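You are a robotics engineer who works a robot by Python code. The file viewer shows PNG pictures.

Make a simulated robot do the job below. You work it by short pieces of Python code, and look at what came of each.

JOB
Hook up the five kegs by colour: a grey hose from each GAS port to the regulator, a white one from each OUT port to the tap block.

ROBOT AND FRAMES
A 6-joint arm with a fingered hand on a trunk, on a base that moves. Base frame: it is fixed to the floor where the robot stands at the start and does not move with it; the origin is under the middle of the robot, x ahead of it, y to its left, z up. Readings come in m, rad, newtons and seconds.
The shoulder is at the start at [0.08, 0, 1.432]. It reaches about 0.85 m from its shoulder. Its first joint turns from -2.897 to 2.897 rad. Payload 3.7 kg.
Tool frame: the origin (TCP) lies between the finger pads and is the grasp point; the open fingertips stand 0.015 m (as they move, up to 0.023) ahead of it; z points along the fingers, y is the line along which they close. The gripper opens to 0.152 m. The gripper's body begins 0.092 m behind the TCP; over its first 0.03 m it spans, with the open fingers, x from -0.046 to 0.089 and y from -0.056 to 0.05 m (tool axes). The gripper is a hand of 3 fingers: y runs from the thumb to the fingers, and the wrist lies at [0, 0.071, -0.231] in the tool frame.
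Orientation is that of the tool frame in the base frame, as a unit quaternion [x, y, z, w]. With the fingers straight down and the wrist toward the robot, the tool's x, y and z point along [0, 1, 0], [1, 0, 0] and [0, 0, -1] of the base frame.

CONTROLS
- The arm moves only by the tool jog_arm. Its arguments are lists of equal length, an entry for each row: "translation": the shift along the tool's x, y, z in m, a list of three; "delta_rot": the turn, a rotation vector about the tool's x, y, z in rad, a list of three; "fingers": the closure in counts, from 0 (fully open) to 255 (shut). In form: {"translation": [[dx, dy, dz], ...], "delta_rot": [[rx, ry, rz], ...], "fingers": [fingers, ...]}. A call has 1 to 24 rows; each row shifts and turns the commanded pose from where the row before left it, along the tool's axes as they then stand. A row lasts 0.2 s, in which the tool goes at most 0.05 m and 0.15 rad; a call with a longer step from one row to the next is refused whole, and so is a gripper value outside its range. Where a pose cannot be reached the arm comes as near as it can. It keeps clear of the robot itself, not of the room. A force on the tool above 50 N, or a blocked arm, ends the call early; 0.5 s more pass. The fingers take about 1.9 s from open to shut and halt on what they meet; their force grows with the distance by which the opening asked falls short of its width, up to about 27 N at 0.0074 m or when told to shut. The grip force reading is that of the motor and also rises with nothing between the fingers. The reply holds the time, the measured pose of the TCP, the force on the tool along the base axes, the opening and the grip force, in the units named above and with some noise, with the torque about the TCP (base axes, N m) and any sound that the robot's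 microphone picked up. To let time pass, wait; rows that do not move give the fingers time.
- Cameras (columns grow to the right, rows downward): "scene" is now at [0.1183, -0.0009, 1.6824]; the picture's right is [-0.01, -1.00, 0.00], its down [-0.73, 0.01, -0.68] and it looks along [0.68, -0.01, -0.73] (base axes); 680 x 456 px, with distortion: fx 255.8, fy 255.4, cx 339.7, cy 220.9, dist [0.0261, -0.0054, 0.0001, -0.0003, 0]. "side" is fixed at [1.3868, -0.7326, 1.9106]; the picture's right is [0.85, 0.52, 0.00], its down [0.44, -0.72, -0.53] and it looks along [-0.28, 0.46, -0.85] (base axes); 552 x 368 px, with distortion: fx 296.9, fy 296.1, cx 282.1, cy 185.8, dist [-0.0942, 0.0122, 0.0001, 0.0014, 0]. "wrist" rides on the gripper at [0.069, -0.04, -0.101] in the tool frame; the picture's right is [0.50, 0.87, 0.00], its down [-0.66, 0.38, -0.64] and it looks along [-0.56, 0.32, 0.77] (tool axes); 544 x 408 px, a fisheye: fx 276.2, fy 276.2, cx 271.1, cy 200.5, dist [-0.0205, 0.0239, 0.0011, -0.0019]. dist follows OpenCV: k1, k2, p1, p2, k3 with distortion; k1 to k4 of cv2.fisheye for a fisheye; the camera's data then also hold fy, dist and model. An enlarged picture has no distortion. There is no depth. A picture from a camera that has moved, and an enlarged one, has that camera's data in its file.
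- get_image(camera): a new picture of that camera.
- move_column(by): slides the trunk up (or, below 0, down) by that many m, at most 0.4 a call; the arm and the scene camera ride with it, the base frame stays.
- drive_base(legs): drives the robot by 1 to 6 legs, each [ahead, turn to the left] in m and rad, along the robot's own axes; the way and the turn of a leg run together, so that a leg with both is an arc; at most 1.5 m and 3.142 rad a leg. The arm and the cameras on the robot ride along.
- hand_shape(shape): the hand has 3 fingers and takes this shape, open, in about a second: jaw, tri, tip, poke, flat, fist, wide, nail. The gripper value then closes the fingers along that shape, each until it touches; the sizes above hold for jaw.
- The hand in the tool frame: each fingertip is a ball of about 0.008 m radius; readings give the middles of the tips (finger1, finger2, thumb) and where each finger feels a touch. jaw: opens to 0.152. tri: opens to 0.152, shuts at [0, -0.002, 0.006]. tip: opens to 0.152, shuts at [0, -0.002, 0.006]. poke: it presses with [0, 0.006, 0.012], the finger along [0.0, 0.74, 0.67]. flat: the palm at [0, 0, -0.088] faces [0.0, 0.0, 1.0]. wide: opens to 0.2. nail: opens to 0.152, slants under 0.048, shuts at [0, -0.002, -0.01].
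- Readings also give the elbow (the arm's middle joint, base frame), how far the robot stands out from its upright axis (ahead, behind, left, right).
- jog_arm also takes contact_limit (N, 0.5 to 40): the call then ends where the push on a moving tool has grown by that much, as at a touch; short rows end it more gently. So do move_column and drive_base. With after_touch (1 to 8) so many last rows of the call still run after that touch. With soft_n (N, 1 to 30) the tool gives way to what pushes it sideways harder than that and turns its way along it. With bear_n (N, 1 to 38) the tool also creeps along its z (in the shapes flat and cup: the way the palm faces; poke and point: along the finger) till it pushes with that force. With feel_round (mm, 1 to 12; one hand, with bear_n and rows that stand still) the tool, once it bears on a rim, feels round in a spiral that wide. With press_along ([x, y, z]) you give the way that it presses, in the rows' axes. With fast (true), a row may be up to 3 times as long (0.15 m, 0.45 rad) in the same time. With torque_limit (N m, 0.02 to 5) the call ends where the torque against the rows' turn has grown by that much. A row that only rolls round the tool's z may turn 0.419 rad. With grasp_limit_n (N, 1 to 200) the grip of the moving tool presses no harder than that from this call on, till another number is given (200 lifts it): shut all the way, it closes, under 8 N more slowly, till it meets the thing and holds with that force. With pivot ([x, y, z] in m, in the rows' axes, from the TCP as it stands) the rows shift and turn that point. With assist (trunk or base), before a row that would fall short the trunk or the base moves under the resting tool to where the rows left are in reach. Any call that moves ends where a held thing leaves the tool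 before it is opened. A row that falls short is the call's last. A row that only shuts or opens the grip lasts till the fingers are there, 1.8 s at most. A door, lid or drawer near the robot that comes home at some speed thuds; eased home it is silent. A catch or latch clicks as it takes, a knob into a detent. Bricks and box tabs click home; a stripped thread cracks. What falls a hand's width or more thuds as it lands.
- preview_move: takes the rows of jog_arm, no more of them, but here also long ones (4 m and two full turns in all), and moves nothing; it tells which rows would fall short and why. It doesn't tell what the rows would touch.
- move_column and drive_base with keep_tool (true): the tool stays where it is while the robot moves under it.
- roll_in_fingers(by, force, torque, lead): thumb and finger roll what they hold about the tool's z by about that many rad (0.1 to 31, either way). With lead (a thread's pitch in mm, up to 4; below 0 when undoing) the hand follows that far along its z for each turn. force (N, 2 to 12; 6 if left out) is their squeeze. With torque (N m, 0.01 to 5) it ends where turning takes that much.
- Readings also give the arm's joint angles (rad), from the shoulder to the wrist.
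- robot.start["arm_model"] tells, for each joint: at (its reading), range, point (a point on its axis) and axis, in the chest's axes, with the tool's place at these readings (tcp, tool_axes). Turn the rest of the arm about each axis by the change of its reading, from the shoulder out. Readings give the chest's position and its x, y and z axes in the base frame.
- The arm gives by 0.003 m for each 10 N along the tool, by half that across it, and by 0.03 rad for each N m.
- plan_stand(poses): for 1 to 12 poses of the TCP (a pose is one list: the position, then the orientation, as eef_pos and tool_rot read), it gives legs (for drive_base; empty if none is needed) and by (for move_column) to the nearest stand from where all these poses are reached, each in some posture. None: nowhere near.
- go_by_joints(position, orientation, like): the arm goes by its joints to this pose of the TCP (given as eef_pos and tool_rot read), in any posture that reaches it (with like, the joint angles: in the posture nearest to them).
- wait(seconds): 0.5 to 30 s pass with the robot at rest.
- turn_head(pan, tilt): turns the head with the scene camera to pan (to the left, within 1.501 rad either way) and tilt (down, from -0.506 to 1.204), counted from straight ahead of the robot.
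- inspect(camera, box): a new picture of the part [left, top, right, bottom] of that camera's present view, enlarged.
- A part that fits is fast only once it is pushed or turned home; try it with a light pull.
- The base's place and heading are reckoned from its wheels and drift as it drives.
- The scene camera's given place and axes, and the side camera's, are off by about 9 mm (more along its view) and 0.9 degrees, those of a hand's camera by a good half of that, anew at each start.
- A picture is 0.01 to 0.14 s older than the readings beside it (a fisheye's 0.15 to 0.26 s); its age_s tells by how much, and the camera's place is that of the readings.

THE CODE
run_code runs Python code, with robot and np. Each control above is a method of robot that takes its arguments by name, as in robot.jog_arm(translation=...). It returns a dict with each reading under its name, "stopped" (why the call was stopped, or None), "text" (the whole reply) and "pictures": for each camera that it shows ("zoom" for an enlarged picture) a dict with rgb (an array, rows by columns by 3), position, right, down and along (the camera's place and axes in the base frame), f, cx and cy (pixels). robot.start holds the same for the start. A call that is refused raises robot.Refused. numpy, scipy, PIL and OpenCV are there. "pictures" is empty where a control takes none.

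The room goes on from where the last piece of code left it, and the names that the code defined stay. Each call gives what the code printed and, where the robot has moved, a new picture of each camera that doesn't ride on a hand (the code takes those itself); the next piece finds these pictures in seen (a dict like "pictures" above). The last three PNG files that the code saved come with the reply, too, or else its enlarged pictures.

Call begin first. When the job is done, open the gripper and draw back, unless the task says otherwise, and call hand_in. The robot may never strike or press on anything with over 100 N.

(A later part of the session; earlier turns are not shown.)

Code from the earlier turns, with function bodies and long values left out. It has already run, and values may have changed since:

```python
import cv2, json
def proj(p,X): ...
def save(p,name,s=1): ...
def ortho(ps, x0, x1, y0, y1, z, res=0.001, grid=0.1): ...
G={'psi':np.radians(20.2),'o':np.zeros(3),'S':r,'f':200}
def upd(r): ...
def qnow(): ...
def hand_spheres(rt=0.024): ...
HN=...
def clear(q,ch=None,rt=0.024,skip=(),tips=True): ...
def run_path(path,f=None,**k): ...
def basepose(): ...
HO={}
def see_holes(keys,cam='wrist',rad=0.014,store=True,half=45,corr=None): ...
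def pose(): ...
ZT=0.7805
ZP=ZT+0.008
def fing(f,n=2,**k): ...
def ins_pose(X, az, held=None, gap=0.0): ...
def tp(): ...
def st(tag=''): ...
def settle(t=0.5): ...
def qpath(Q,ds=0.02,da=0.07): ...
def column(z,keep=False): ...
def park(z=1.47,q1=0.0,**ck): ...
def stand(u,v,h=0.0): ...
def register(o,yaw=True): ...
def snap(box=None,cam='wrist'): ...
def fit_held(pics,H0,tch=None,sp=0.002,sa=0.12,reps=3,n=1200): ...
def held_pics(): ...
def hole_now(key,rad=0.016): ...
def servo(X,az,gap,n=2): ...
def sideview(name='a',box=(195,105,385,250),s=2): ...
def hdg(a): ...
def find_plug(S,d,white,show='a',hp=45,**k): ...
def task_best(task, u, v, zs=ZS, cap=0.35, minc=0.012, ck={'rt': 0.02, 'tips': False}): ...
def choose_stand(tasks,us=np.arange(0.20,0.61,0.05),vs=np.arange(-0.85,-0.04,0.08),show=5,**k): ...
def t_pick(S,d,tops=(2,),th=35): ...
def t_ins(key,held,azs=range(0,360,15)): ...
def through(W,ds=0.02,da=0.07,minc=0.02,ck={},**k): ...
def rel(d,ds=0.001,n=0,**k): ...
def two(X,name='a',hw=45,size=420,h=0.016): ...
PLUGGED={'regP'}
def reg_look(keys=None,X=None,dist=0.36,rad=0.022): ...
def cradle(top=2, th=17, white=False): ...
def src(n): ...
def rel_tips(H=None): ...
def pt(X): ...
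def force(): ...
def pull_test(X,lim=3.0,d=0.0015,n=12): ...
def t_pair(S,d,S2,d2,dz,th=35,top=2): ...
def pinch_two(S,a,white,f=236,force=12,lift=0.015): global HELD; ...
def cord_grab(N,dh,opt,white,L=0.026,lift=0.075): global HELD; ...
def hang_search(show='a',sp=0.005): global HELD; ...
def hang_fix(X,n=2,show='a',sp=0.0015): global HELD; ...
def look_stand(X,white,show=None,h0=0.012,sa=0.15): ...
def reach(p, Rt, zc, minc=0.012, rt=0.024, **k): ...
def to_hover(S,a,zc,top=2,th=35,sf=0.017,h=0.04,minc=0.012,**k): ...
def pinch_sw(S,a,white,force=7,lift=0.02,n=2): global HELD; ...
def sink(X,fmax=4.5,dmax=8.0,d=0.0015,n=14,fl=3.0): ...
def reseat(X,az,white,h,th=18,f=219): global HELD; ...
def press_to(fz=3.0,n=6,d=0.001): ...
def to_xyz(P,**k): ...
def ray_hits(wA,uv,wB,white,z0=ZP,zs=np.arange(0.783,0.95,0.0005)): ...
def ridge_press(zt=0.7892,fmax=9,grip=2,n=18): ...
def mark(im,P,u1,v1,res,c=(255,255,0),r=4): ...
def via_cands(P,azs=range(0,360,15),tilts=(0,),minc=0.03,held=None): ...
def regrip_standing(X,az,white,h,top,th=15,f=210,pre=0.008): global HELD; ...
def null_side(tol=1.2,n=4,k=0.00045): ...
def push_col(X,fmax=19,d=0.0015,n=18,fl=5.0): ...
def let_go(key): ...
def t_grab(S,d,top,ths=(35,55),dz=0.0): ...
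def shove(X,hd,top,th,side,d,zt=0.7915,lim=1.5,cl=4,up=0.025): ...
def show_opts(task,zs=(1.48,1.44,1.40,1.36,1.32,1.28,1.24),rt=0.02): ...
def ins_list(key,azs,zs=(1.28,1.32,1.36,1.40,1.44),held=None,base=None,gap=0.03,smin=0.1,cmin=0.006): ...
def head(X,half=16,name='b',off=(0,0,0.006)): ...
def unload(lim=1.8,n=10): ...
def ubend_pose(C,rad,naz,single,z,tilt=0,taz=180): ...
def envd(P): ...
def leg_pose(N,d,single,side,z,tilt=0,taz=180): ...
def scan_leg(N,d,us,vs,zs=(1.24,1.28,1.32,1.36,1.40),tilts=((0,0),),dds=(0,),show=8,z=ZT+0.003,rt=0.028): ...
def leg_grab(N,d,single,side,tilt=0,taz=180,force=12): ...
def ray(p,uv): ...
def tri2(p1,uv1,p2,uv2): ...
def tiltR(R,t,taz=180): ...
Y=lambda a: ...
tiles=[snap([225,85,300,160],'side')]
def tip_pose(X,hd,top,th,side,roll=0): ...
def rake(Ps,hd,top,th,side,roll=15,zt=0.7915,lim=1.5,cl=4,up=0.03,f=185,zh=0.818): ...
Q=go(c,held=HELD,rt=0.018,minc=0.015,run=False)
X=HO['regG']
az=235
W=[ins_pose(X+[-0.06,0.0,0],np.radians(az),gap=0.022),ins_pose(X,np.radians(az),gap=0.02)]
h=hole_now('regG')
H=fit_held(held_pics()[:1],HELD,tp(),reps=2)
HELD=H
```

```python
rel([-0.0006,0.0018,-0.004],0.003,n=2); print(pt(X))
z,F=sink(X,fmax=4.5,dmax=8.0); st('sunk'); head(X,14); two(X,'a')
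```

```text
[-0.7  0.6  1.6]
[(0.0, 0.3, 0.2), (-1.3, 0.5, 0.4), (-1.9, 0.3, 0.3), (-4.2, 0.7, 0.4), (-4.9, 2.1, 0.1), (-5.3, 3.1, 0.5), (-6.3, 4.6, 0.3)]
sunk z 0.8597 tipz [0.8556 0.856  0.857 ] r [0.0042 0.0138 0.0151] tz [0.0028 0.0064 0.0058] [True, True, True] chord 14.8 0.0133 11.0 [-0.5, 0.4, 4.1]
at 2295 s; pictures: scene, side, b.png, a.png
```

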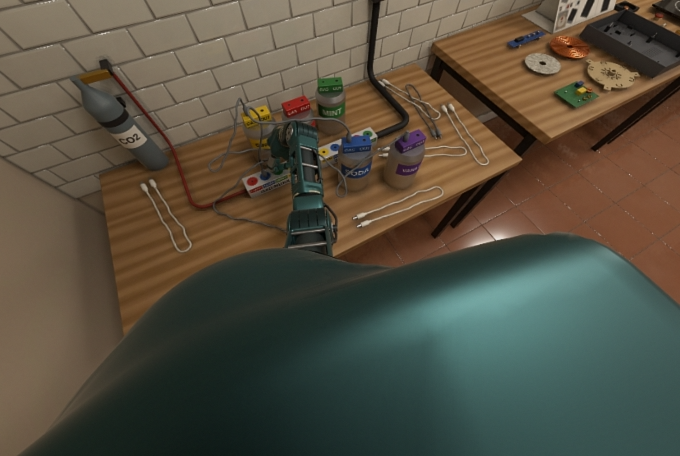

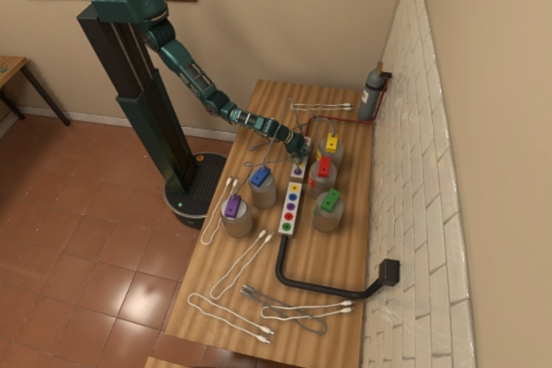

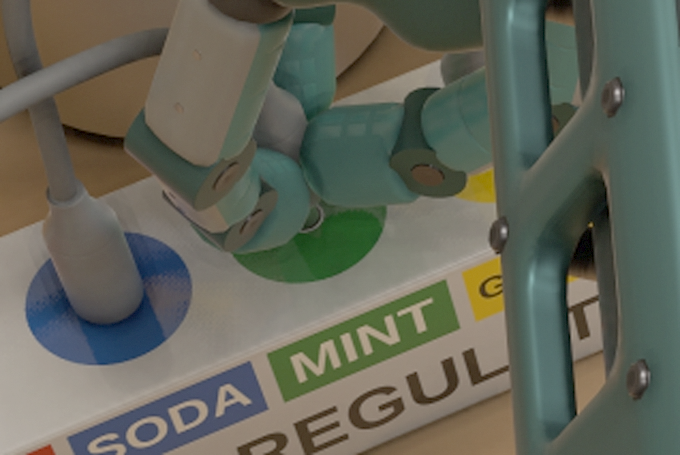

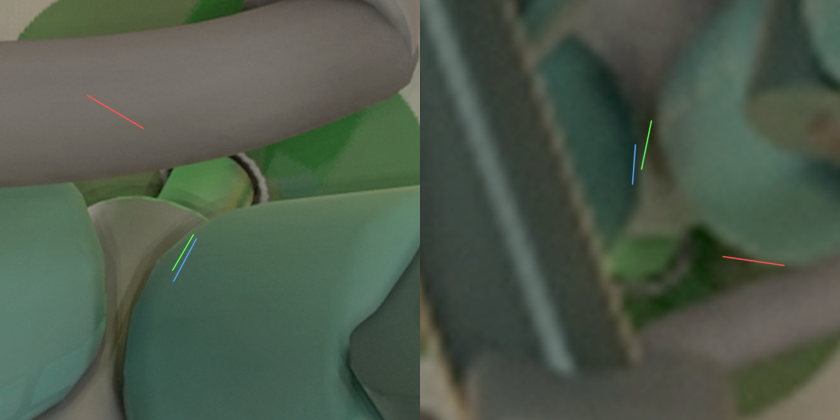

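```python
push_col(X,fmax=6.5,n=6); st()
if pt(X)[2]<-8.5:
    fing(255,3,grasp_limit_n=200); st('full')
    sn=push_col(X,fmax=17,n=10); st('pushed'); print(sn)
head(X,14); save(snap([185,105,345,265]),'a')
```

```text
[(-7.0, 5.5, 0.9), (-10.1, 3.6, 0.5), (-10.5, 4.5, 0.7), (-11.3, 6.1, 0.7), (-11.3, 7.1, 1.1)]
 z 0.8547 tipz [0.8509 0.8511 0.8521] r [0.0051 0.0138 0.0151] tz [0.0021 0.0064 0.0058] [True, True, True] chord 14.1 0.0133 11.3 [-1.3, 0.8, 7.7]
full z 0.8538 tipz [0.8509 0.8511 0.8519] r [0.0039 0.0138 0.0148] tz [0.0016 0.0053 0.0048] [True, True, True] chord 14.3 0.0139 27.0 [-0.9, -0.5, 6.8]
['heard: snap']
[(-13.1, 7.9, 1.7), (-12.4, 10.0, 1.7), (-13.8, 10.4, 1.1), (-13.9, 11.8, 0.8), (-17.1, 12.2, 0.7, 'SNAP')]
pushed z 0.8489 tipz [0.846  0.8462 0.8471] r [0.0039 0.0138 0.0148] tz [0.0016 0.0053 0.0048] [True, True, True] chord 15.1 0.0141 26.3 [0.0, 0.1, 9.2]
True
at 2309 s; pictures: scene, side, b.png, a.png
```

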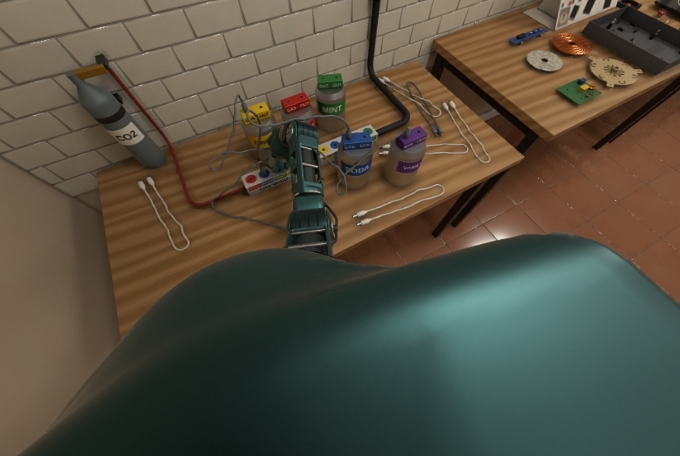

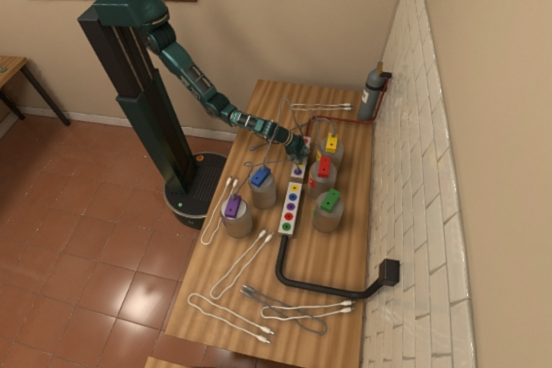

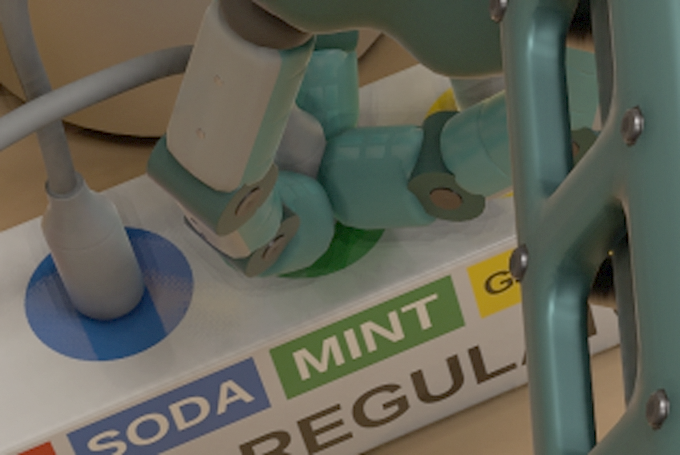

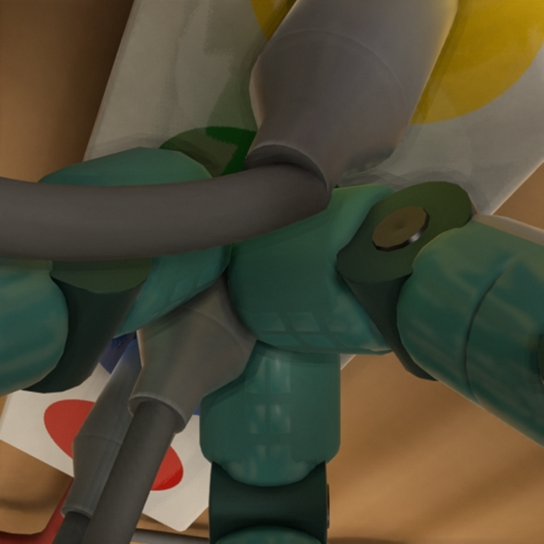

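```python
pull_test(X,3); let_go('regG')
r=upd(robot.move_column(by=0.035,contact_limit=3)); st('up'); print(r['stopped'])
sideview('a',(235,85,365,185)); save(snap(),'b')
```

```text
pull [(-17.4, 7.9), (-16.8, 6.2), (-16.7, 3.8), (-16.9, 2.6), (-16.4, 0.9), (-16.5, -1.9), (-16.0, -5.0)]
214 z 0.8558 tipz [0.8429 0.8541 0.8534] r [0.0204 0.0207 0.0208] tz [0.0061 0.0057 0.0067] [False, False, False] chord None 0.0254 0.0 [-1.6, -0.4, -0.2]
off z 0.8917 tipz [0.877  0.8905 0.8905] r [0.0244 0.0248 0.0243] tz [0.0065 0.0062 0.0058] [False, False, False] chord None 0.0327 0.0 [-0.2, 0.8, 0.2]
up z 0.9267 tipz [0.912  0.9255 0.9253] r [0.0244 0.0248 0.0252] tz [0.0065 0.0062 0.0063] [False, False, False] chord None 0.0338 0.3 [0.8, 0.3, -0.7]
None
at 2327 s; pictures: scene, side, a.png, b.png
```

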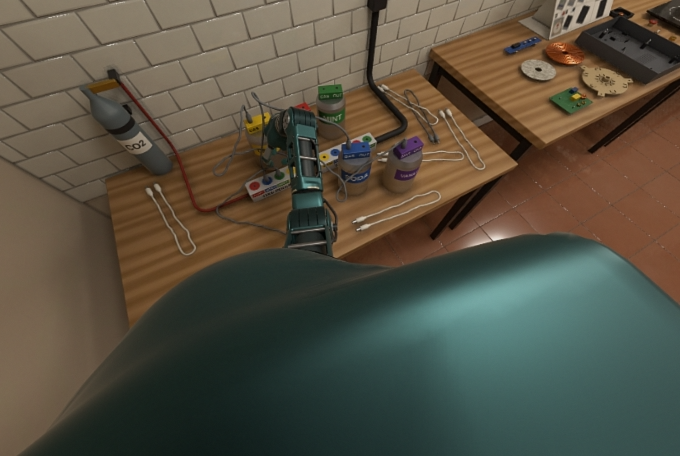

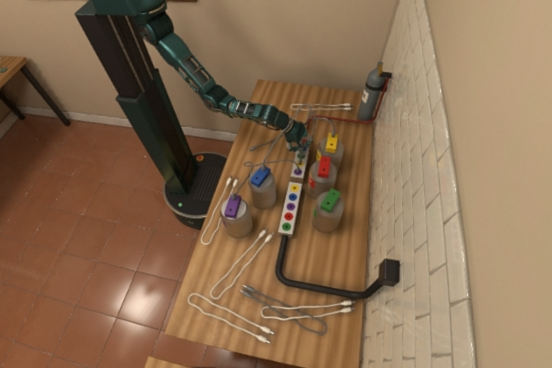

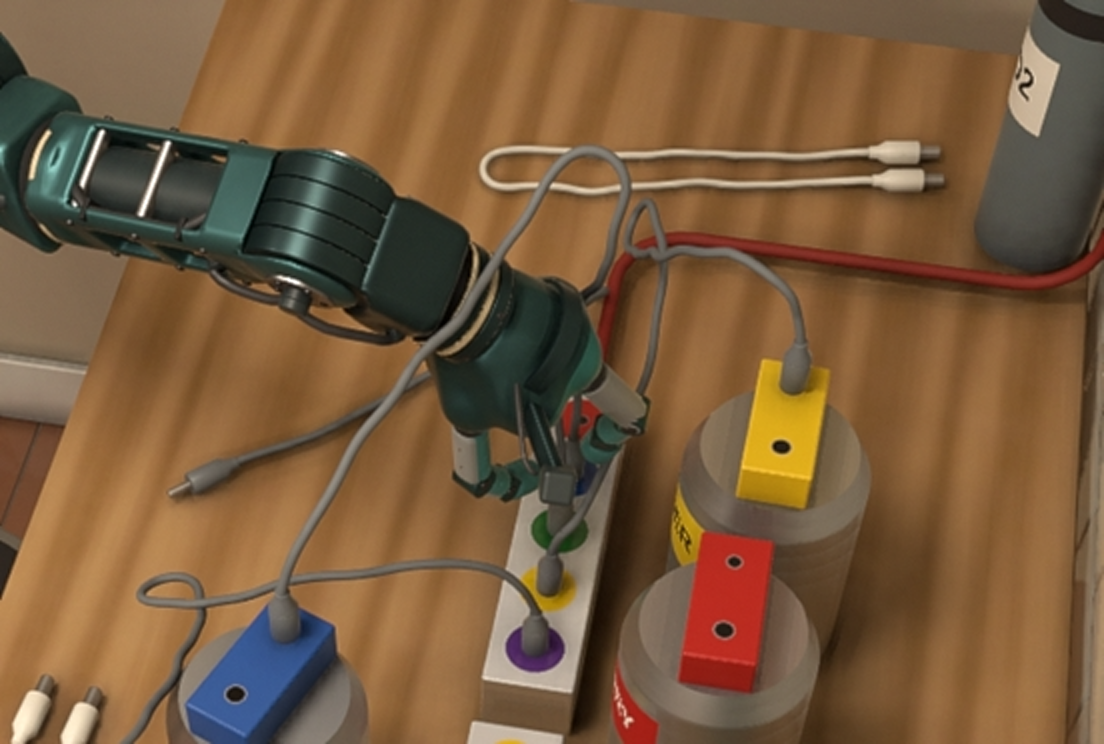

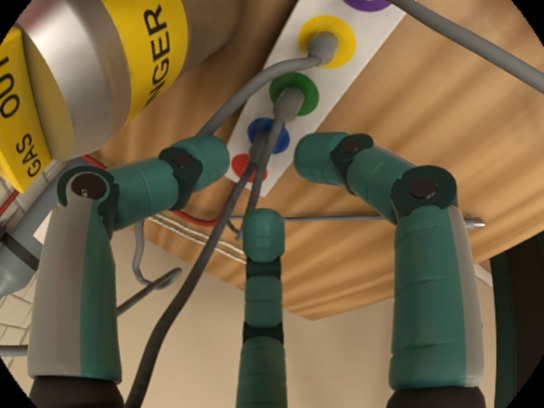

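```python
to_xyz(pose()[0]+[-0.09,0,0.0],contact_limit=3); to_xyz(pose()[0]+[-0.09,0.02,0.0],contact_limit=3)
sideview('a',(215,85,365,205)); save(snap(),'b')
```

```text
free shift (0.0656, 'kegY', 'tm', 0) [ 0.47  0.4   1.64  0.57 -1.26  2.92]
[ 0.875 -0.34   0.926] [0.0, 0.1, 0.8] None
free shift (0.0662, 'kegB', 'cam', 0) [ 0.57  0.15  2.    0.66 -1.38  2.91]
[ 0.785 -0.32   0.926] [-0.5, -0.3, -0.6] None
at 2336 s; pictures: scene, side, a.png, b.png
```

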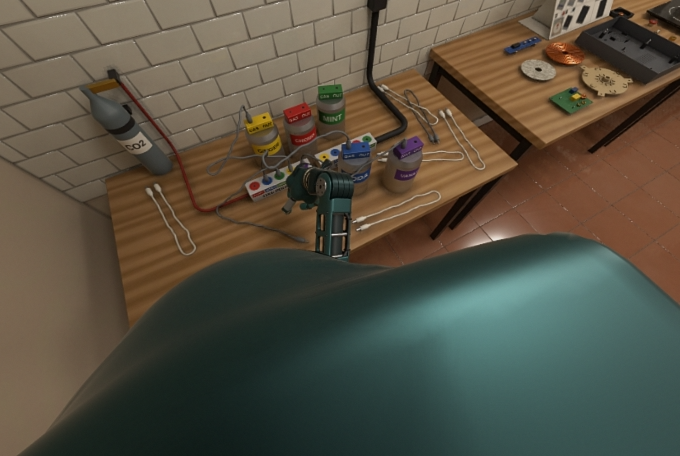

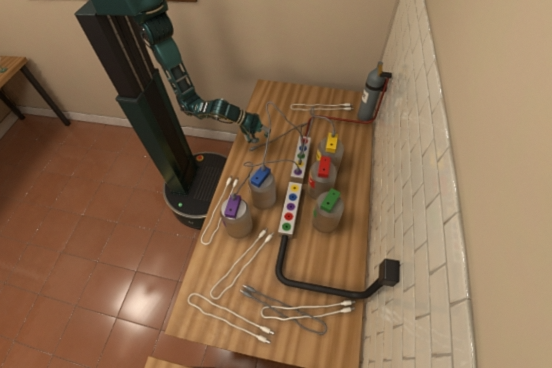

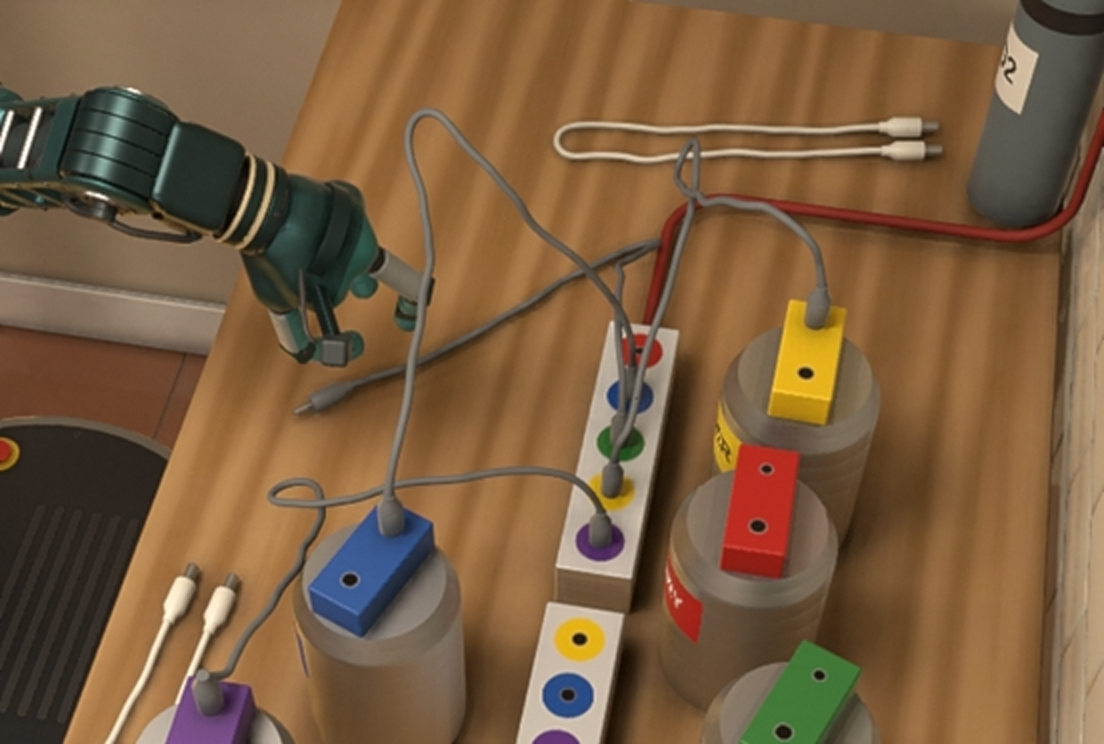

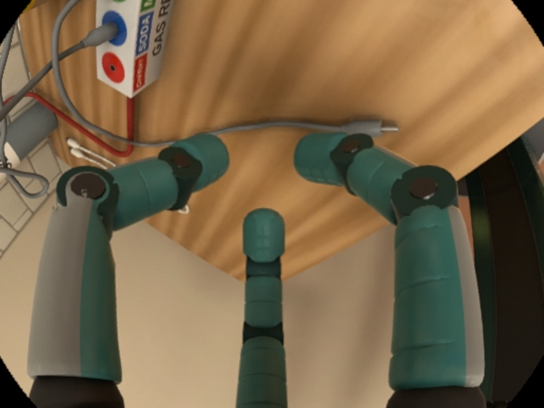

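```python
Sw,aw=find_plug((0.70,-0.29),220,False,show='b',hp=70,sp=0.012,sa=0.25)
b=basepose()
for u in (0.35,0.40,0.45):
    for d in (hdg(aw)%360-15,hdg(aw)%360):
        r=task_best(t_pick(Sw,d,(0,)),u,b[1],minc=0.008,zs=np.arange(1.2,1.481,0.02)); print(u,round(d),r[0],r[2],None if r[3] is None else r[3][0].round(2))
for u in (0.45,0.52,0.59):
    print('u',u); ins_list('Gg',range(120,190,15),zs=(1.32,1.40,1.48),held=cradle(0,40),smin=0.25,base=(u,b[1]))
    print('  th15'); ins_list('Gg',range(120,190,15),zs=(1.32,1.40,1.48),held=cradle(0,15),smin=0.25,base=(u,b[1]))
```

```text
plug [ 0.724  -0.3033  0.789 ] -136.5 0.588
0.35 208 0.19 1.36 [-0.13  0.52  0.72 -0.75 -1.54 -2.62]
0.35 223 0.16 1.4000000000000001 [-0.22  0.44  0.67 -0.81 -1.34 -2.65]
0.4 208 0.24 1.4000000000000001 [-0.14  0.38  0.79 -0.74 -1.5  -2.56]
0.4 223 0.18 1.4400000000000002 [-0.25  0.34  0.67 -0.82 -1.29 -2.55]
0.45 208 0.26 1.4400000000000002 [-0.16  0.27  0.78 -0.74 -1.43 -2.47]
0.45 223 0.26 1.4600000000000002 [-0.29  0.19  0.8  -0.81 -1.31 -2.52]
u 0.45
135 (0.29, 1.32, (0.0205, 'kegR', 'f1k1'), [0.4, 0.92, 0.86, -1.04, -1.18, -1.35])
150 (0.45, 1.32, (0.0358, 'kegG', 'f1m'), [0.47, 0.81, 1.09, -0.79, -0.99, -1.68])
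150 (0.26, 1.4, (0.0358, 'kegG', 'f1m'), [0.47, 0.79, 0.82, -0.97, -0.8, -1.4])
165 (0.5, 1.32, (0.0333, 'kegG', 'f1m'), [0.57, 0.77, 1.16, -0.43, -0.82, -2.06])
165 (0.33, 1.4, (0.0333, 'kegG', 'f1m'), [0.57, 0.74, 0.92, -0.59, -0.58, -1.85])
180 (0.46, 1.32, (0.0311, 'kegG', 'f1m'), [0.66, 0.8, 1.11, 0.02, -0.73, -2.52])
  th15
u 0.52
120 (0.46, 1.32, (0.0099, 'kegR', 'f1k1'), [0.38, 0.8, 1.1, -1.12, -1.47, -1.33])
120 (0.27, 1.4, (0.0099, 'kegR', 'f1k1'), [0.38, 0.78, 0.84, -1.16, -1.35, -1.07])
135 (0.63, 1.32, (0.0205, 'kegR', 'f1k1'), [0.45, 0.68, 1.35, -0.93, -1.27, -1.6])
135 (0.48, 1.4, (0.0205, 'kegR', 'f1k1'), [0.45, 0.63, 1.14, -1.02, -1.13, -1.37])
150 (0.72, 1.32, (0.0358, 'kegG', 'f1m'), [0.54, 0.61, 1.48, -0.66, -1.09, -1.89])
150 (0.59, 1.4, (0.0358, 'kegG', 'f1m'), [0.54, 0.54, 1.29, -0.77, -0.9, -1.68])
165 (0.75, 1.32, (0.0333, 'kegG', 'f1m'), [0.65, 0.59, 1.52, -0.29, -0.96, -2.22])
165 (0.52, 1.4, (0.0333, 'kegG', 'f1m'), [0.65, 0.52, 1.33, -0.37, -0.72, -2.11])
180 (0.39, 1.32, (0.0311, 'kegG', 'f1m'), [0.75, 0.63, 1.45, 0.12, -0.9, -2.61])
180 (0.34, 1.4, (0.0311, 'kegG', 'f1m'), [0.75, 0.56, 1.25, 0.16, -0.65, -2.67])
  th15
135 (0.28, 1.32, (0.0429, 'kegG', 'f1m'), [0.5, 1.03, 0.85, -0.75, -1.46, -1.8])
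150 (0.41, 1.32, (0.0454, 'kegG', 'f1m'), [0.54, 0.95, 1.03, -0.6, -1.36, -2.09])
150 (0.28, 1.4, (0.0454, 'kegG', 'f1m'), [0.54, 0.89, 0.85, -0.64, -1.16, -1.94])
165 (0.47, 1.32, (0.0454, 'kegG', 'f1m'), [0.59, 0.91, 1.13, -0.39, -1.27, -2.37])
165 (0.35, 1.4, (0.0454, 'kegG', 'f1m'), [0.59, 0.84, 0.96, -0.43, -1.05, -2.27])
180 (0.36, 1.4, (0.0427, 'kegG', 'f1m'), [0.65, 0.83, 0.98, -0.17, -0.97, -2.62])
180 (0.33, 1.32, (0.0427, 'kegG', 'f1m'), [0.65, 0.9, 1.14, -0.15, -1.2, -2.66])
u 0.59
120 (0.57, 1.4, (0.0099, 'kegR', 'f1k1'), [0.44, 0.53, 1.31, -1.1, -1.39, -1.31])
120 (0.45, 1.32, (0.0099, 'kegR', 'f1k1'), [0.44, 0.6, 1.51, -1.08, -1.51, -1.54])
135 (0.73, 1.4, (0.0205, 'kegR', 'f1k1'), [0.52, 0.42, 1.5, -0.92, -1.16, -1.55])
135 (0.62, 1.32, (0.0205, 'kegR', 'f1k1'), [0.52, 0.51, 1.68, -0.85, -1.32, -1.77])
150 (0.75, 1.32, (0.0358, 'kegG', 'f1m'), [0.63, 0.46, 1.77, -0.54, -1.16, -2.04])
150 (0.74, 1.4, (0.0358, 'kegG', 'f1m'), [0.63, 0.37, 1.59, -0.63, -0.94, -1.87])
165 (0.63, 1.32, (0.0333, 'kegG', 'f1m'), [0.75, 0.45, 1.78, -0.17, -1.06, -2.35])
165 (0.6, 1.4, (0.0333, 'kegG', 'f1m'), [0.75, 0.36, 1.6, -0.2, -0.8, -2.29])
180 (0.3, 1.32, (0.0311, 'kegG', 'f1m'), [0.86, 0.5, 1.7, 0.24, -1.03, -2.7])
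  th15
120 (0.37, 1.4, (0.041, 'kegG', 'f1m'), [0.53, 0.81, 1.01, -0.83, -1.57, -1.6])
135 (0.5, 1.4, (0.0429, 'kegG', 'f1m'), [0.56, 0.72, 1.19, -0.72, -1.44, -1.87])
135 (0.34, 1.32, (0.0429, 'kegG', 'f1m'), [0.56, 0.81, 1.33, -0.71, -1.61, -2.02])
150 (0.6, 1.4, (0.0454, 'kegG', 'f1m'), [0.61, 0.66, 1.3, -0.56, -1.31, -2.14])
150 (0.43, 1.48, (0.0454, 'kegG', 'f1m'), [0.61, 0.63, 1.07, -0.62, -1.08, -1.98])
165 (0.54, 1.4, (0.0454, 'kegG', 'f1m'), [0.67, 0.64, 1.36, -0.34, -1.21, -2.43])
165 (0.48, 1.48, (0.0454, 'kegG', 'f1m'), [0.67, 0.59, 1.13, -0.39, -0.95, -2.32])
180 (0.27, 1.48, (0.0427, 'kegG', 'f1m'), [0.73, 0.59, 1.13, -0.1, -0.87, -2.72])
180 (0.25, 1.4, (0.0427, 'kegG', 'f1m'), [0.73, 0.64, 1.36, -0.08, -1.14, -2.74])
at 2336 s; pictures: b.png
```

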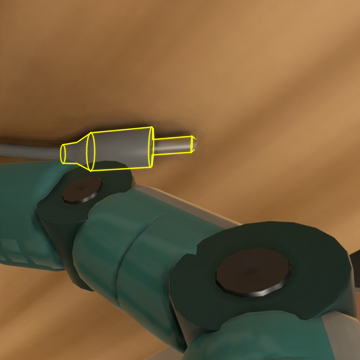

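```python
def hand_clear(p,Rt,rt=0.02,skip=()):
    H=hand_spheres(rt).copy(); H[[0,1,6,7,12,13],3]=-1; P=H[:,:3]@Rt.T+p; best=(9,'','')
    for k,d in envd(P).items():
        if k in skip: continue
        d=d-H[:,3]; i=d.argmin()
        if d[i]<best[0]: best=(round(float(d[i]),4),k,HN[i])
    return best
keep=set(PLUGGED); G['canopy']=False
def az_table(key,th,plugged,tops=(0,1,2),azs=range(0,360,15)):
    PLUGGED.clear(); PLUGGED.update(plugged); G['target']=key
    for top in tops:
        print(key,'top',top,' '.join('%3d'%min(99,hand_clear(*ins_pose(HO[key],np.radians(az),cradle(top,th),gap=-0.015))[0]*1000) for az in azs))
    PLUGGED.clear(); PLUGGED.update(keep); G['target']=None
print('az        ',' '.join('%3d'%a for a in range(0,360,15)))
allp=set(HO)
for k in ('tapY','tapB','tapP','tapR','tapG'):
    az_table(k,22,keep); print('  all:'); az_table(k,22,allp-{k},tops=(0,1))
```

```text
az           0  15  30  45  60  75  90 105 120 135 150 165 180 195 210 225 240 255 270 285 300 315 330 345
tapY top 0 -27 -30 -27 -20  -8   2  -5  -1  -2 -12 -29 -32 -19 -13 -13 -12   5   7   0  -2  -1 -21 -40 -32
tapY top 1 -24 -30 -27 -20  -8   2  -5  -1  -2   2   0 -13  -8 -13 -13  -1   9   7   0  -2   1   5  -3 -13
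tapY top 2 -24 -30 -27 -36 -35 -32 -15  -1  -2   2  12   7  -4 -13 -13 -22 -32 -25  -7  -2   1   5  -2 -13
  all:
tapY top 0 -27 -30 -27 -20 -12   2  -5  -1  -2 -12 -29 -32 -19 -13 -13 -12 -10   3  -2  -2  -1 -21 -40 -32
tapY top 1 -24 -30 -27 -20  -8   2  -5  -1  -2   2   0 -13 -12 -13 -13  -1   9   3  -2  -2   1   5  -3 -21
tapB top 0 -32 -22 -15 -15  -4   6  12   1 -19 -32 -32 -19 -24 -20  -5   4  15  18   3 -16 -19  -9 -11 -29
tapB top 1  -2  -5 -15 -15  -4   6  12  16  14  -6 -11 -16 -24 -20  -5   4  15  18  12  12  18  16   8   8
tapB top 2 -12 -19 -15 -15 -22 -32 -29 -11  16   7  -2 -16 -24 -20 -32 -32 -25  -5  12  12  18  16   8   8
  all:
tapB top 0 -32 -22 -15 -15 -12 -12  -2   1 -19 -32 -32 -19 -24 -20 -12 -11  10   2  -1 -16 -19  -9 -11 -29
tapB top 1 -12 -13 -15 -15  -4   3  -2   3  14  -6 -11 -16 -24 -20  -5   4  13   2  -1   4  -9  -9  -1   1
tapP top 0 -11 -14   0  15  11  18  -4 -23 -32 -31 -15 -19 -15  -1  12  21  21  17  19  -1 -19 -27 -19  -2
tapP top 1  -3   6  11  15  17  18  21   6 -13 -10 -15 -19 -11   2  12  21  21  17  19  21  21  12   7  -2
tapP top 2  -3 -18 -27 -19  -3  -6 -15  -5   8  -2 -15 -19 -19 -32 -32 -19   7  17  19  21  21  17   7  -2
  all:
tapP top 0 -11 -14 -11   5  -6 -12  -4 -23 -32 -31 -15 -19 -15 -15  -7  18  14   3  -2  -1 -19 -27 -19  -2
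tapP top 1  -3 -13  -4  15  13   2  -1   4 -13 -10 -15 -19 -11   2  12  21  14   3  -2   2   2 -14 -10  -5
tapR top 0   0  -2   5  16  21   7 -16 -21 -18   4   2  -9   5  24  19  20  21  21  21  21   3 -19 -26 -19
tapR top 1   0  -2   5  16  21  21  14  -7  -4   4   2   9  20  31  29  24  21  21  21  21  21  24   9   3
tapR top 2   0  -2 -14 -24 -21  -7  19  21  15   4   2 -10 -20 -19  -3  23  21  21  21  21  21  24  20  11
  all:
tapR top 0   0  -4 -15  -8   6   3 -16 -21 -18   4   2  -9 -13  -1  15  20  12   2  -2   4   3 -19 -26 -19
tapR top 1  -3  -2   5  16  14   3  -2  -7  -9 -10   2   9  11  11  15  22  12   2  -2   4  15   7 -13 -11
tapG top 0 -10  11  10  12  21  12   0   4  21  15  12  18  27  17  15  28  30  34  34  34  30  17  -6 -17
tapG top 1  11  12  13  20  21  21  18  12  21  25  13  23  35  34  30  28  30  34  34  34  30  27  29  21
tapG top 2  26  15  13   0 -15 -14   4  21  21  25  18   2   1  16  19  12  21  34  34  34  30  27  29  32
  all:
tapG top 0 -10  11   2 -13  -3   2  -2   4  15  15  12  -1   8  12  15  19  30  34  34  34  29  17  -6 -17
tapG top 1 -11   9  13  20  12   2  -2   2   0  21  13  15  11  12  16  23  30  34  34  34  29  21  15  -8
at 2336 s; pictures: none, as the robot has not moved
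```

```python
print('az        ',' '.join('%3d'%a for a in range(0,360,15)))
for k in ('tapY','tapB','tapP','tapR','tapG'): az_table(k,22,allp-{k},tops=(2,))
import itertools
def best_stands(key,top,az,th=22,us=(0.35,0.42,0.5,0.58),vs=(-0.85,-0.72,-0.6,-0.48,-0.35,-0.21),n=3):
    G['target']=key; t=t_ins(key,cradle(top,th),[az]); out=[]
    for u in us:
        for v in vs:
            r=task_best(t,u,v,minc=0.004,cap=0.5)
            if r[0]>0.1: out.append((r[0],u,v,round(r[2],2),r[4],round(float(r[3][0][5]),1)))
    G['target']=None; out.sort(reverse=True); print(key,'top',top,'az',az,len(out),out[:n])
for key,top,az in (('tapY',2,150),('tapY',0,248),('tapB',2,122),('tapB',0,242),('tapB',2,300),('tapP',0,228),('tapP',2,120),('tapR',0,225),('tapR',2,105),('tapG',0,240),('tapG',2,135),('tapG',0,180),('tapG',0,120)):
    best_stands(key,top,az)
```

```text
az           0  15  30  45  60  75  90 105 120 135 150 165 180 195 210 225 240 255 270 285 300 315 330 345
tapY top 2 -24 -30 -27 -36 -35 -32 -15  -1  -2   2  12   7  -4 -13 -13 -22 -32 -25  -7  -2   1   5  -2 -13
tapB top 2 -12 -19 -15 -15 -22 -32 -29 -11  14   7  -2 -16 -24 -20 -32 -32 -25  -5  -1   4  15  16   8   8
tapP top 2  -3 -18 -27 -19  -3  -6 -15  -5   8  -2 -15 -19 -19 -32 -32 -19   7   3  -2   2  13  17   7  -2
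tapR top 2   0  -2 -14 -24 -21  -7  -2   2  13   4   2 -10 -20 -19  -3  22  12   2  -2   4  15  23  16  11
tapG top 2  12  15  13   0 -15 -14  -2   4  15  25  18   2   1  12  16  12  21  34  34  34  29  21  15  11
tapY top 2 az 150 15 [(0.34, 0.58, -0.85, 1.44, 0.012, 1.4), (0.29, 0.58, -0.72, 1.48, 0.012, 1.2), (0.28, 0.5, -0.72, 1.48, 0.012, 1.0)]
tapY top 0 az 248 21 [(0.53, 0.58, -0.35, 1.48, 0.012, 1.9), (0.51, 0.5, -0.35, 1.44, 0.011, 2.1), (0.48, 0.58, -0.48, 1.48, 0.012, 2.2)]
tapB top 2 az 122 19 [(0.44, 0.58, -0.85, 1.44, 0.016, 1.8), (0.39, 0.58, -0.72, 1.48, 0.016, 1.5), (0.34, 0.5, -0.72, 1.48, 0.016, 1.4)]
tapB top 0 az 242 21 [(0.53, 0.58, -0.35, 1.44, 0.016, 2.1), (0.51, 0.58, -0.85, 1.44, 0.011, -1.9), (0.5, 0.58, -0.48, 1.48, 0.016, 2.2)]
tapB top 2 az 300 19 [(0.51, 0.58, -0.6, 1.48, 0.018, -2.0), (0.49, 0.5, -0.48, 1.44, 0.018, -2.3), (0.46, 0.58, -0.48, 1.48, 0.018, -2.3)]
tapP top 0 az 228 19 [(0.53, 0.58, -0.85, 1.48, 0.012, -1.5), (0.5, 0.58, -0.35, 1.44, 0.023, 2.2), (0.45, 0.58, -0.21, 1.32, 0.009, 2.3)]
tapP top 2 az 120 17 [(0.43, 0.58, -0.85, 1.48, 0.008, 1.7), (0.41, 0.5, -0.72, 1.48, 0.008, 1.4), (0.35, 0.58, -0.72, 1.48, 0.008, 1.5)]
tapR top 0 az 225 18 [(0.53, 0.58, -0.85, 1.48, 0.02, -1.6), (0.52, 0.5, -0.85, 1.44, 0.01, -1.9), (0.5, 0.58, -0.35, 1.44, 0.02, 2.1)]
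tapR top 2 az 105 16 [(0.53, 0.58, -0.85, 1.48, 0.022, 1.9), (0.44, 0.5, -0.72, 1.48, 0.022, 1.5), (0.39, 0.5, -0.85, 1.44, 0.022, 1.8)]
tapG top 0 az 240 17 [(0.53, 0.58, -0.48, 1.44, 0.006, 2.1), (0.51, 0.58, -0.6, 1.48, 0.017, 2.2), (0.45, 0.58, -0.35, 1.36, 0.005, 2.1)]
tapG top 2 az 135 13 [(0.37, 0.5, -0.85, 1.48, 0.025, 1.2), (0.3, 0.58, -0.85, 1.48, 0.025, 1.3), (0.22, 0.58, -0.35, 1.48, 0.025, -0.1)]
tapG top 0 az 180 20 [(0.53, 0.58, -0.72, 1.48, 0.013, -1.2), (0.53, 0.5, -0.6, 1.44, 0.024, -1.8), (0.53, 0.5, -0.72, 1.48, 0.015, -1.3)]
tapG top 0 az 120 13 [(0.53, 0.58, -0.21, 1.32, 0.022, -1.7), (0.53, 0.58, -0.35, 1.44, 0.022, -1.3), (0.5, 0.58, -0.48, 1.48, 0.019, -1.0)]
at 2336 s; pictures: none, as the robot has not moved
```

```python
G['canopy']=True; G['target']=None
to_xyz(pose()[0]+[-0.04,0.03,0.05],contact_limit=3); column(1.48)
park(1.48)
tiles=[snap([x,y,x+100,y+67],'side') for x in (175,270) for y in (215,280)]
save(ortho(tiles,0.62,1.32,-1.18,-0.66,ZP,0.0007,0.05),'a')
```

```text
free shift (-0.0322, 'cP', 'cam', 0) [ 0.56  0.04  2.33  0.65 -1.48  3.  ]
Traceback (most recent call last):
  File "code304", line 2, in <module>
    to_xyz(pose()[0]+[-0.04,0.03,0.05],contact_limit=3); column(1.48)
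    ~~~~~~^^^^^^^^^^^^^^^^^^^^^^^^^^^^^^^^^^^^^^^^^^^^^
  File "code184", line 2, in to_xyz
    r=shift_free(np.array(P)-pose()[0],**k); print(pose()[0].round(3),G['S']['wrist_force'],r['stopped']); return r
  File "code135", line 12, in shift_free
    if c[0]<minc: raise Exception('shift bad')
                  ^^^^^^^^^^^^^^^^^^^^^^^^^^^^
Exception: shift bad
at 2336 s; pictures: none, as the robot has not moved
```

```python
G['canopy']=False
to_xyz(pose()[0]+[-0.03,0.08,0.0],contact_limit=3); column(1.48)
G['canopy']=True; print(clear(qnow(),rt=0.026))
park(1.48)
tiles=[snap([x,y,x+100,y+67],'side') for x in (175,270) for y in (215,280)]
save(ortho(tiles,0.62,1.32,-1.18,-0.66,ZP,0.0007,0.05),'a')
```

```text
free shift (0.0912, 'self', 'elbow', 57) [ 0.4  -0.02  2.2   0.58 -1.33  3.  ]
[ 0.755 -0.239  0.926] [0.0, 0.1, -0.1] None
(0.0448, 'cB', 'tk2')
at 2348 s; pictures: scene, side, a.png
```

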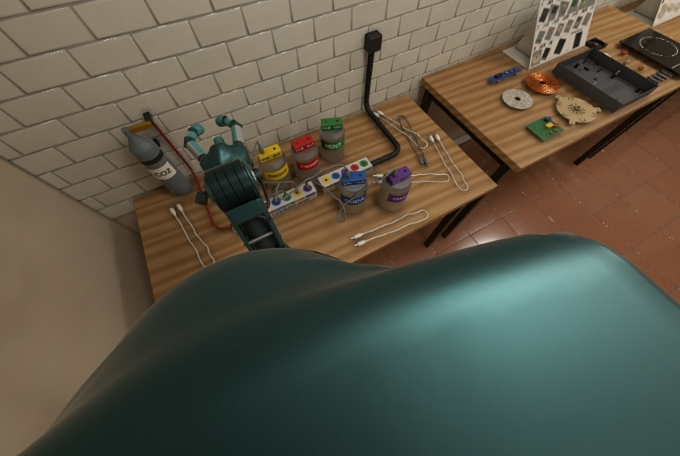

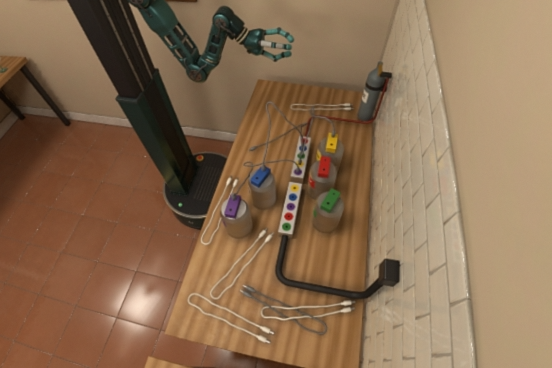

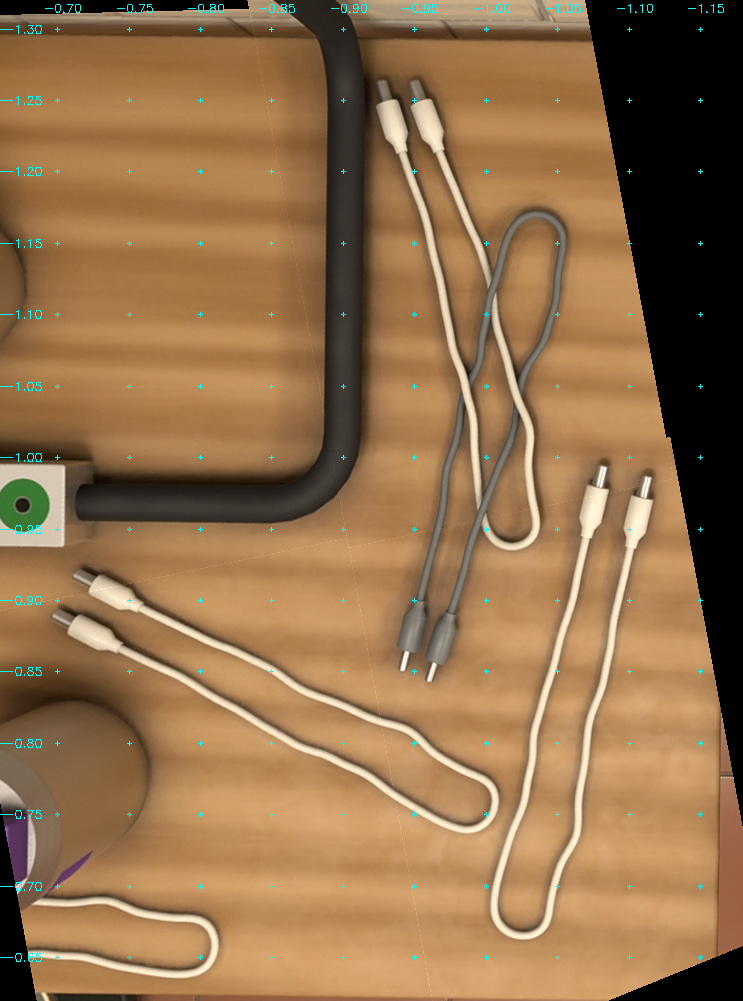

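```python
G['canopy']=False; G['target']='tapY'
S2r=np.array([0.835,-0.795,ZP]); S2w=np.array([0.887,-0.815,ZP])
def t_leg(N,d,zs=(ZT+0.003,ZT+0.05)):
    return [((s,sd),[leg_pose(N,d,s,sd,z) for z in zs]) for s in (0,1,2) for sd in (1,-1)]
for top,azs in ((2,(145,150,155)),(0,(245,250))):
    print('top',top)
    tasks=[t_pair(S2r,68,S2w,58,0.0156,top=top),t_ins('tapY',cradle(top,22),azs)]
    o=choose_stand(tasks,us=np.arange(0.30,0.61,0.05),vs=[-0.85,-0.78,-0.7,-0.6],minc=0.008,show=4)
G['target']=None
```

```text
top 2
here: -9 (0.31, -0.21) [(-9, None, None, None), (-9, None, None, None)]
0.15 (0.45, -0.85) [(0.15, 2, 1.24, 0.01), (0.17, 155, 1.32, 0.015)]
0.11 (0.4, -0.78) [(0.11, 2, 1.2, 0.01), (0.16, 150, 1.32, 0.012)]
0.09 (0.4, -0.85) [(0.27, 2, 1.2, 0.01), (0.09, 145, 1.2, 0.009)]
0.06 (0.35, -0.78) [(0.19, 2, 1.2, 0.01), (0.06, 150, 1.2, 0.012)]
top 0
here: -9 (0.31, -0.21) [(-9, None, None, None), (-9, None, None, None)]
0.19 (0.5, -0.85) [(0.19, 0, 1.48, 0.01), (0.36, 245, 1.44, 0.009)]
0.14 (0.55, -0.85) [(0.14, 0, 1.48, 0.01), (0.32, 245, 1.48, 0.013)]
0.13 (0.55, -0.78) [(0.13, 0, 1.48, 0.01), (0.27, 245, 1.48, 0.013)]
0.11 (0.6, -0.85) [(0.11, 0, 1.48, 0.01), (0.38, 245, 1.48, 0.013)]
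at 2348 s; pictures: none, as the robot has not moved
```

```python
G['canopy']=True
stand(0.40,-0.845)
try:
    o=reg_look(keys=['tapY','tapB','tapP','tapR','tapG','Go','Gg','Ro','Rg','Po','Bo'],X=np.array([0.97,-0.66,0.9]),dist=0.38)
except Exception as e: print('ERR',e)
print(basepose().round(3),qnow().round(2),pose()[0].round(3))
save(snap(),'a')
```

```text
base [ 0.393 -0.852  0.005]
NO HOLES
[ 0.393 -0.852  0.005] [ 0.21 -0.03  1.95  1.39 -1.88  0.57] [ 0.836 -0.704  1.107]
at 2368 s; pictures: scene, side, a.png
```

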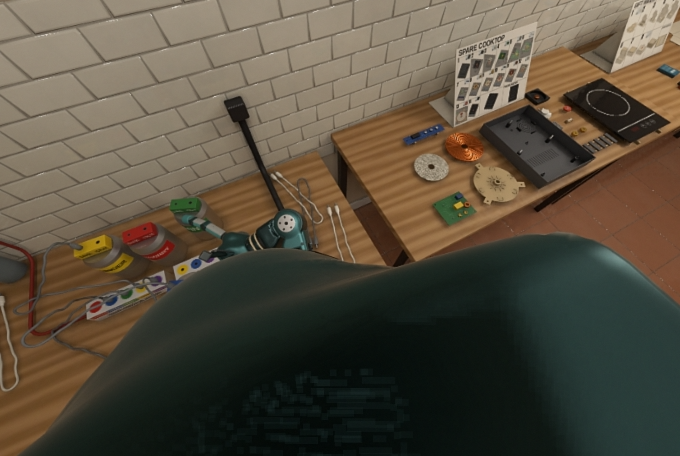

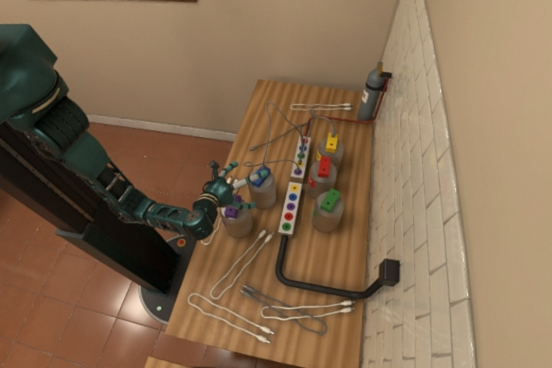

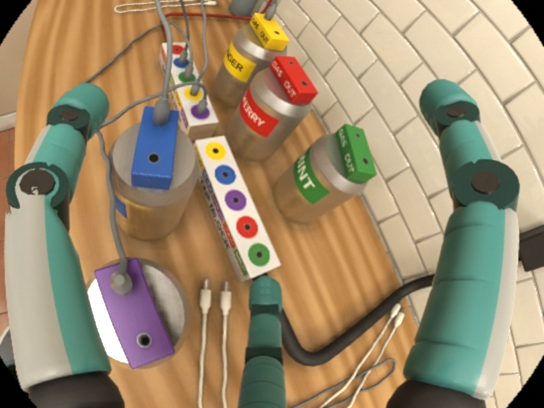

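```python
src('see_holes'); 
w=snap(); im=w['rgb'].copy(); im=cv2.resize(im,None,fx=2,fy=2,interpolation=cv2.INTER_CUBIC)
for k,X_ in HO.items():
    u,v=proj(w,X_)[0]*2; cv2.drawMarker(im,(int(u),int(v)),(255,0,255),cv2.MARKER_CROSS,10,1)
save(im,'a')
```

```text
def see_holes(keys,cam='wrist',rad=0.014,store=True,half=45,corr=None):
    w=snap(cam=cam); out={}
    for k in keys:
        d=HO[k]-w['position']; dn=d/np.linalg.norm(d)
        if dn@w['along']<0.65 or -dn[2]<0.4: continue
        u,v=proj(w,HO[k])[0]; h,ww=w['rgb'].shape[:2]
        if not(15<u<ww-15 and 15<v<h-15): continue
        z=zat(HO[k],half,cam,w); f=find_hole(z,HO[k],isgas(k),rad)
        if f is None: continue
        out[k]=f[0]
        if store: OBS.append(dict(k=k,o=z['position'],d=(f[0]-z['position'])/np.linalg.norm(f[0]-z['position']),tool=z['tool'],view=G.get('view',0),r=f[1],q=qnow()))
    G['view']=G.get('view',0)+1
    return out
at 2368 s; pictures: a.png
```

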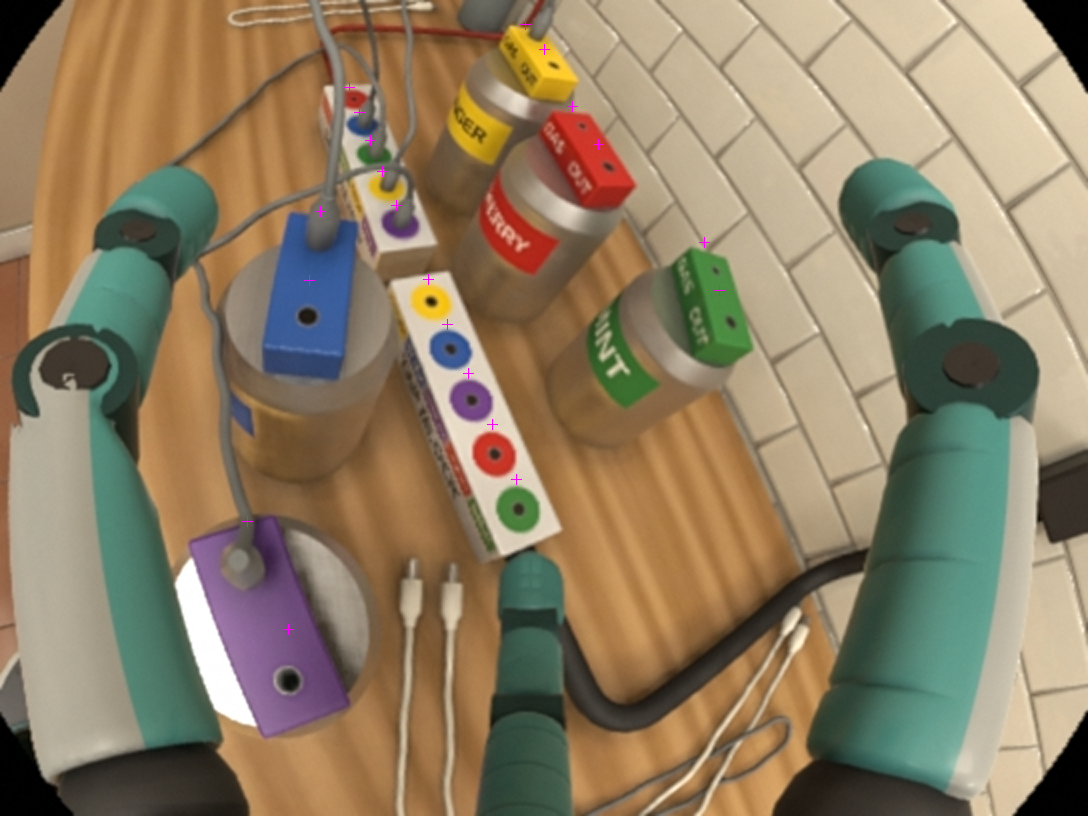

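```python
def hit(p,uv,z):
    d=ray(p,uv); return p['position']+d*(z-p['position'][2])/d[2]
o={k:hit(w,np.array(uv)/2,HO[k][2]) for k,uv in {'tapG':(518,509),'tapY':(430,301),'Po':(288,680),'Bo':(308,317)}.items()}
print({k:((o[k]-HO[k])*1000).round(1)[:2].tolist() for k in o}); register(o)
o=see_holes(['tapY','tapB','tapP','tapR','tapG','Po','Bo','Go','Gg','Ro'],rad=0.012,store=False); print({k:((o[k]-HO[k])*1000).round(1)[:2].tolist() for k in o})
register(o); print(basepose().round(3))
```

```text
{'tapG': [-9.8, -21.3], 'tapY': [-6.5, -20.7], 'Po': [-8.9, -18.1], 'Bo': [-6.5, -20.1]}
registered 4 shift [ -7.9 -20. ] yaw -0.8 res 0.9
{'tapY': [0.7, -0.5], 'tapB': [0.3, -0.7], 'tapP': [0.3, -0.8], 'tapR': [-0.8, -0.8], 'tapG': [-0.3, -0.8], 'Po': [0.4, 0.1], 'Bo': [0.8, -0.4], 'Go': [0.1, -2.5], 'Gg': [-0.3, -2.2], 'Ro': [0.9, -2.0]}
registered 10 shift [ 0.2 -1.1] yaw -0.36 res 1.0
[ 0.405 -0.841  0.026]
at 2368 s; pictures: 3402_zoom.png, 3403_zoom.png, 3404_zoom.png
```

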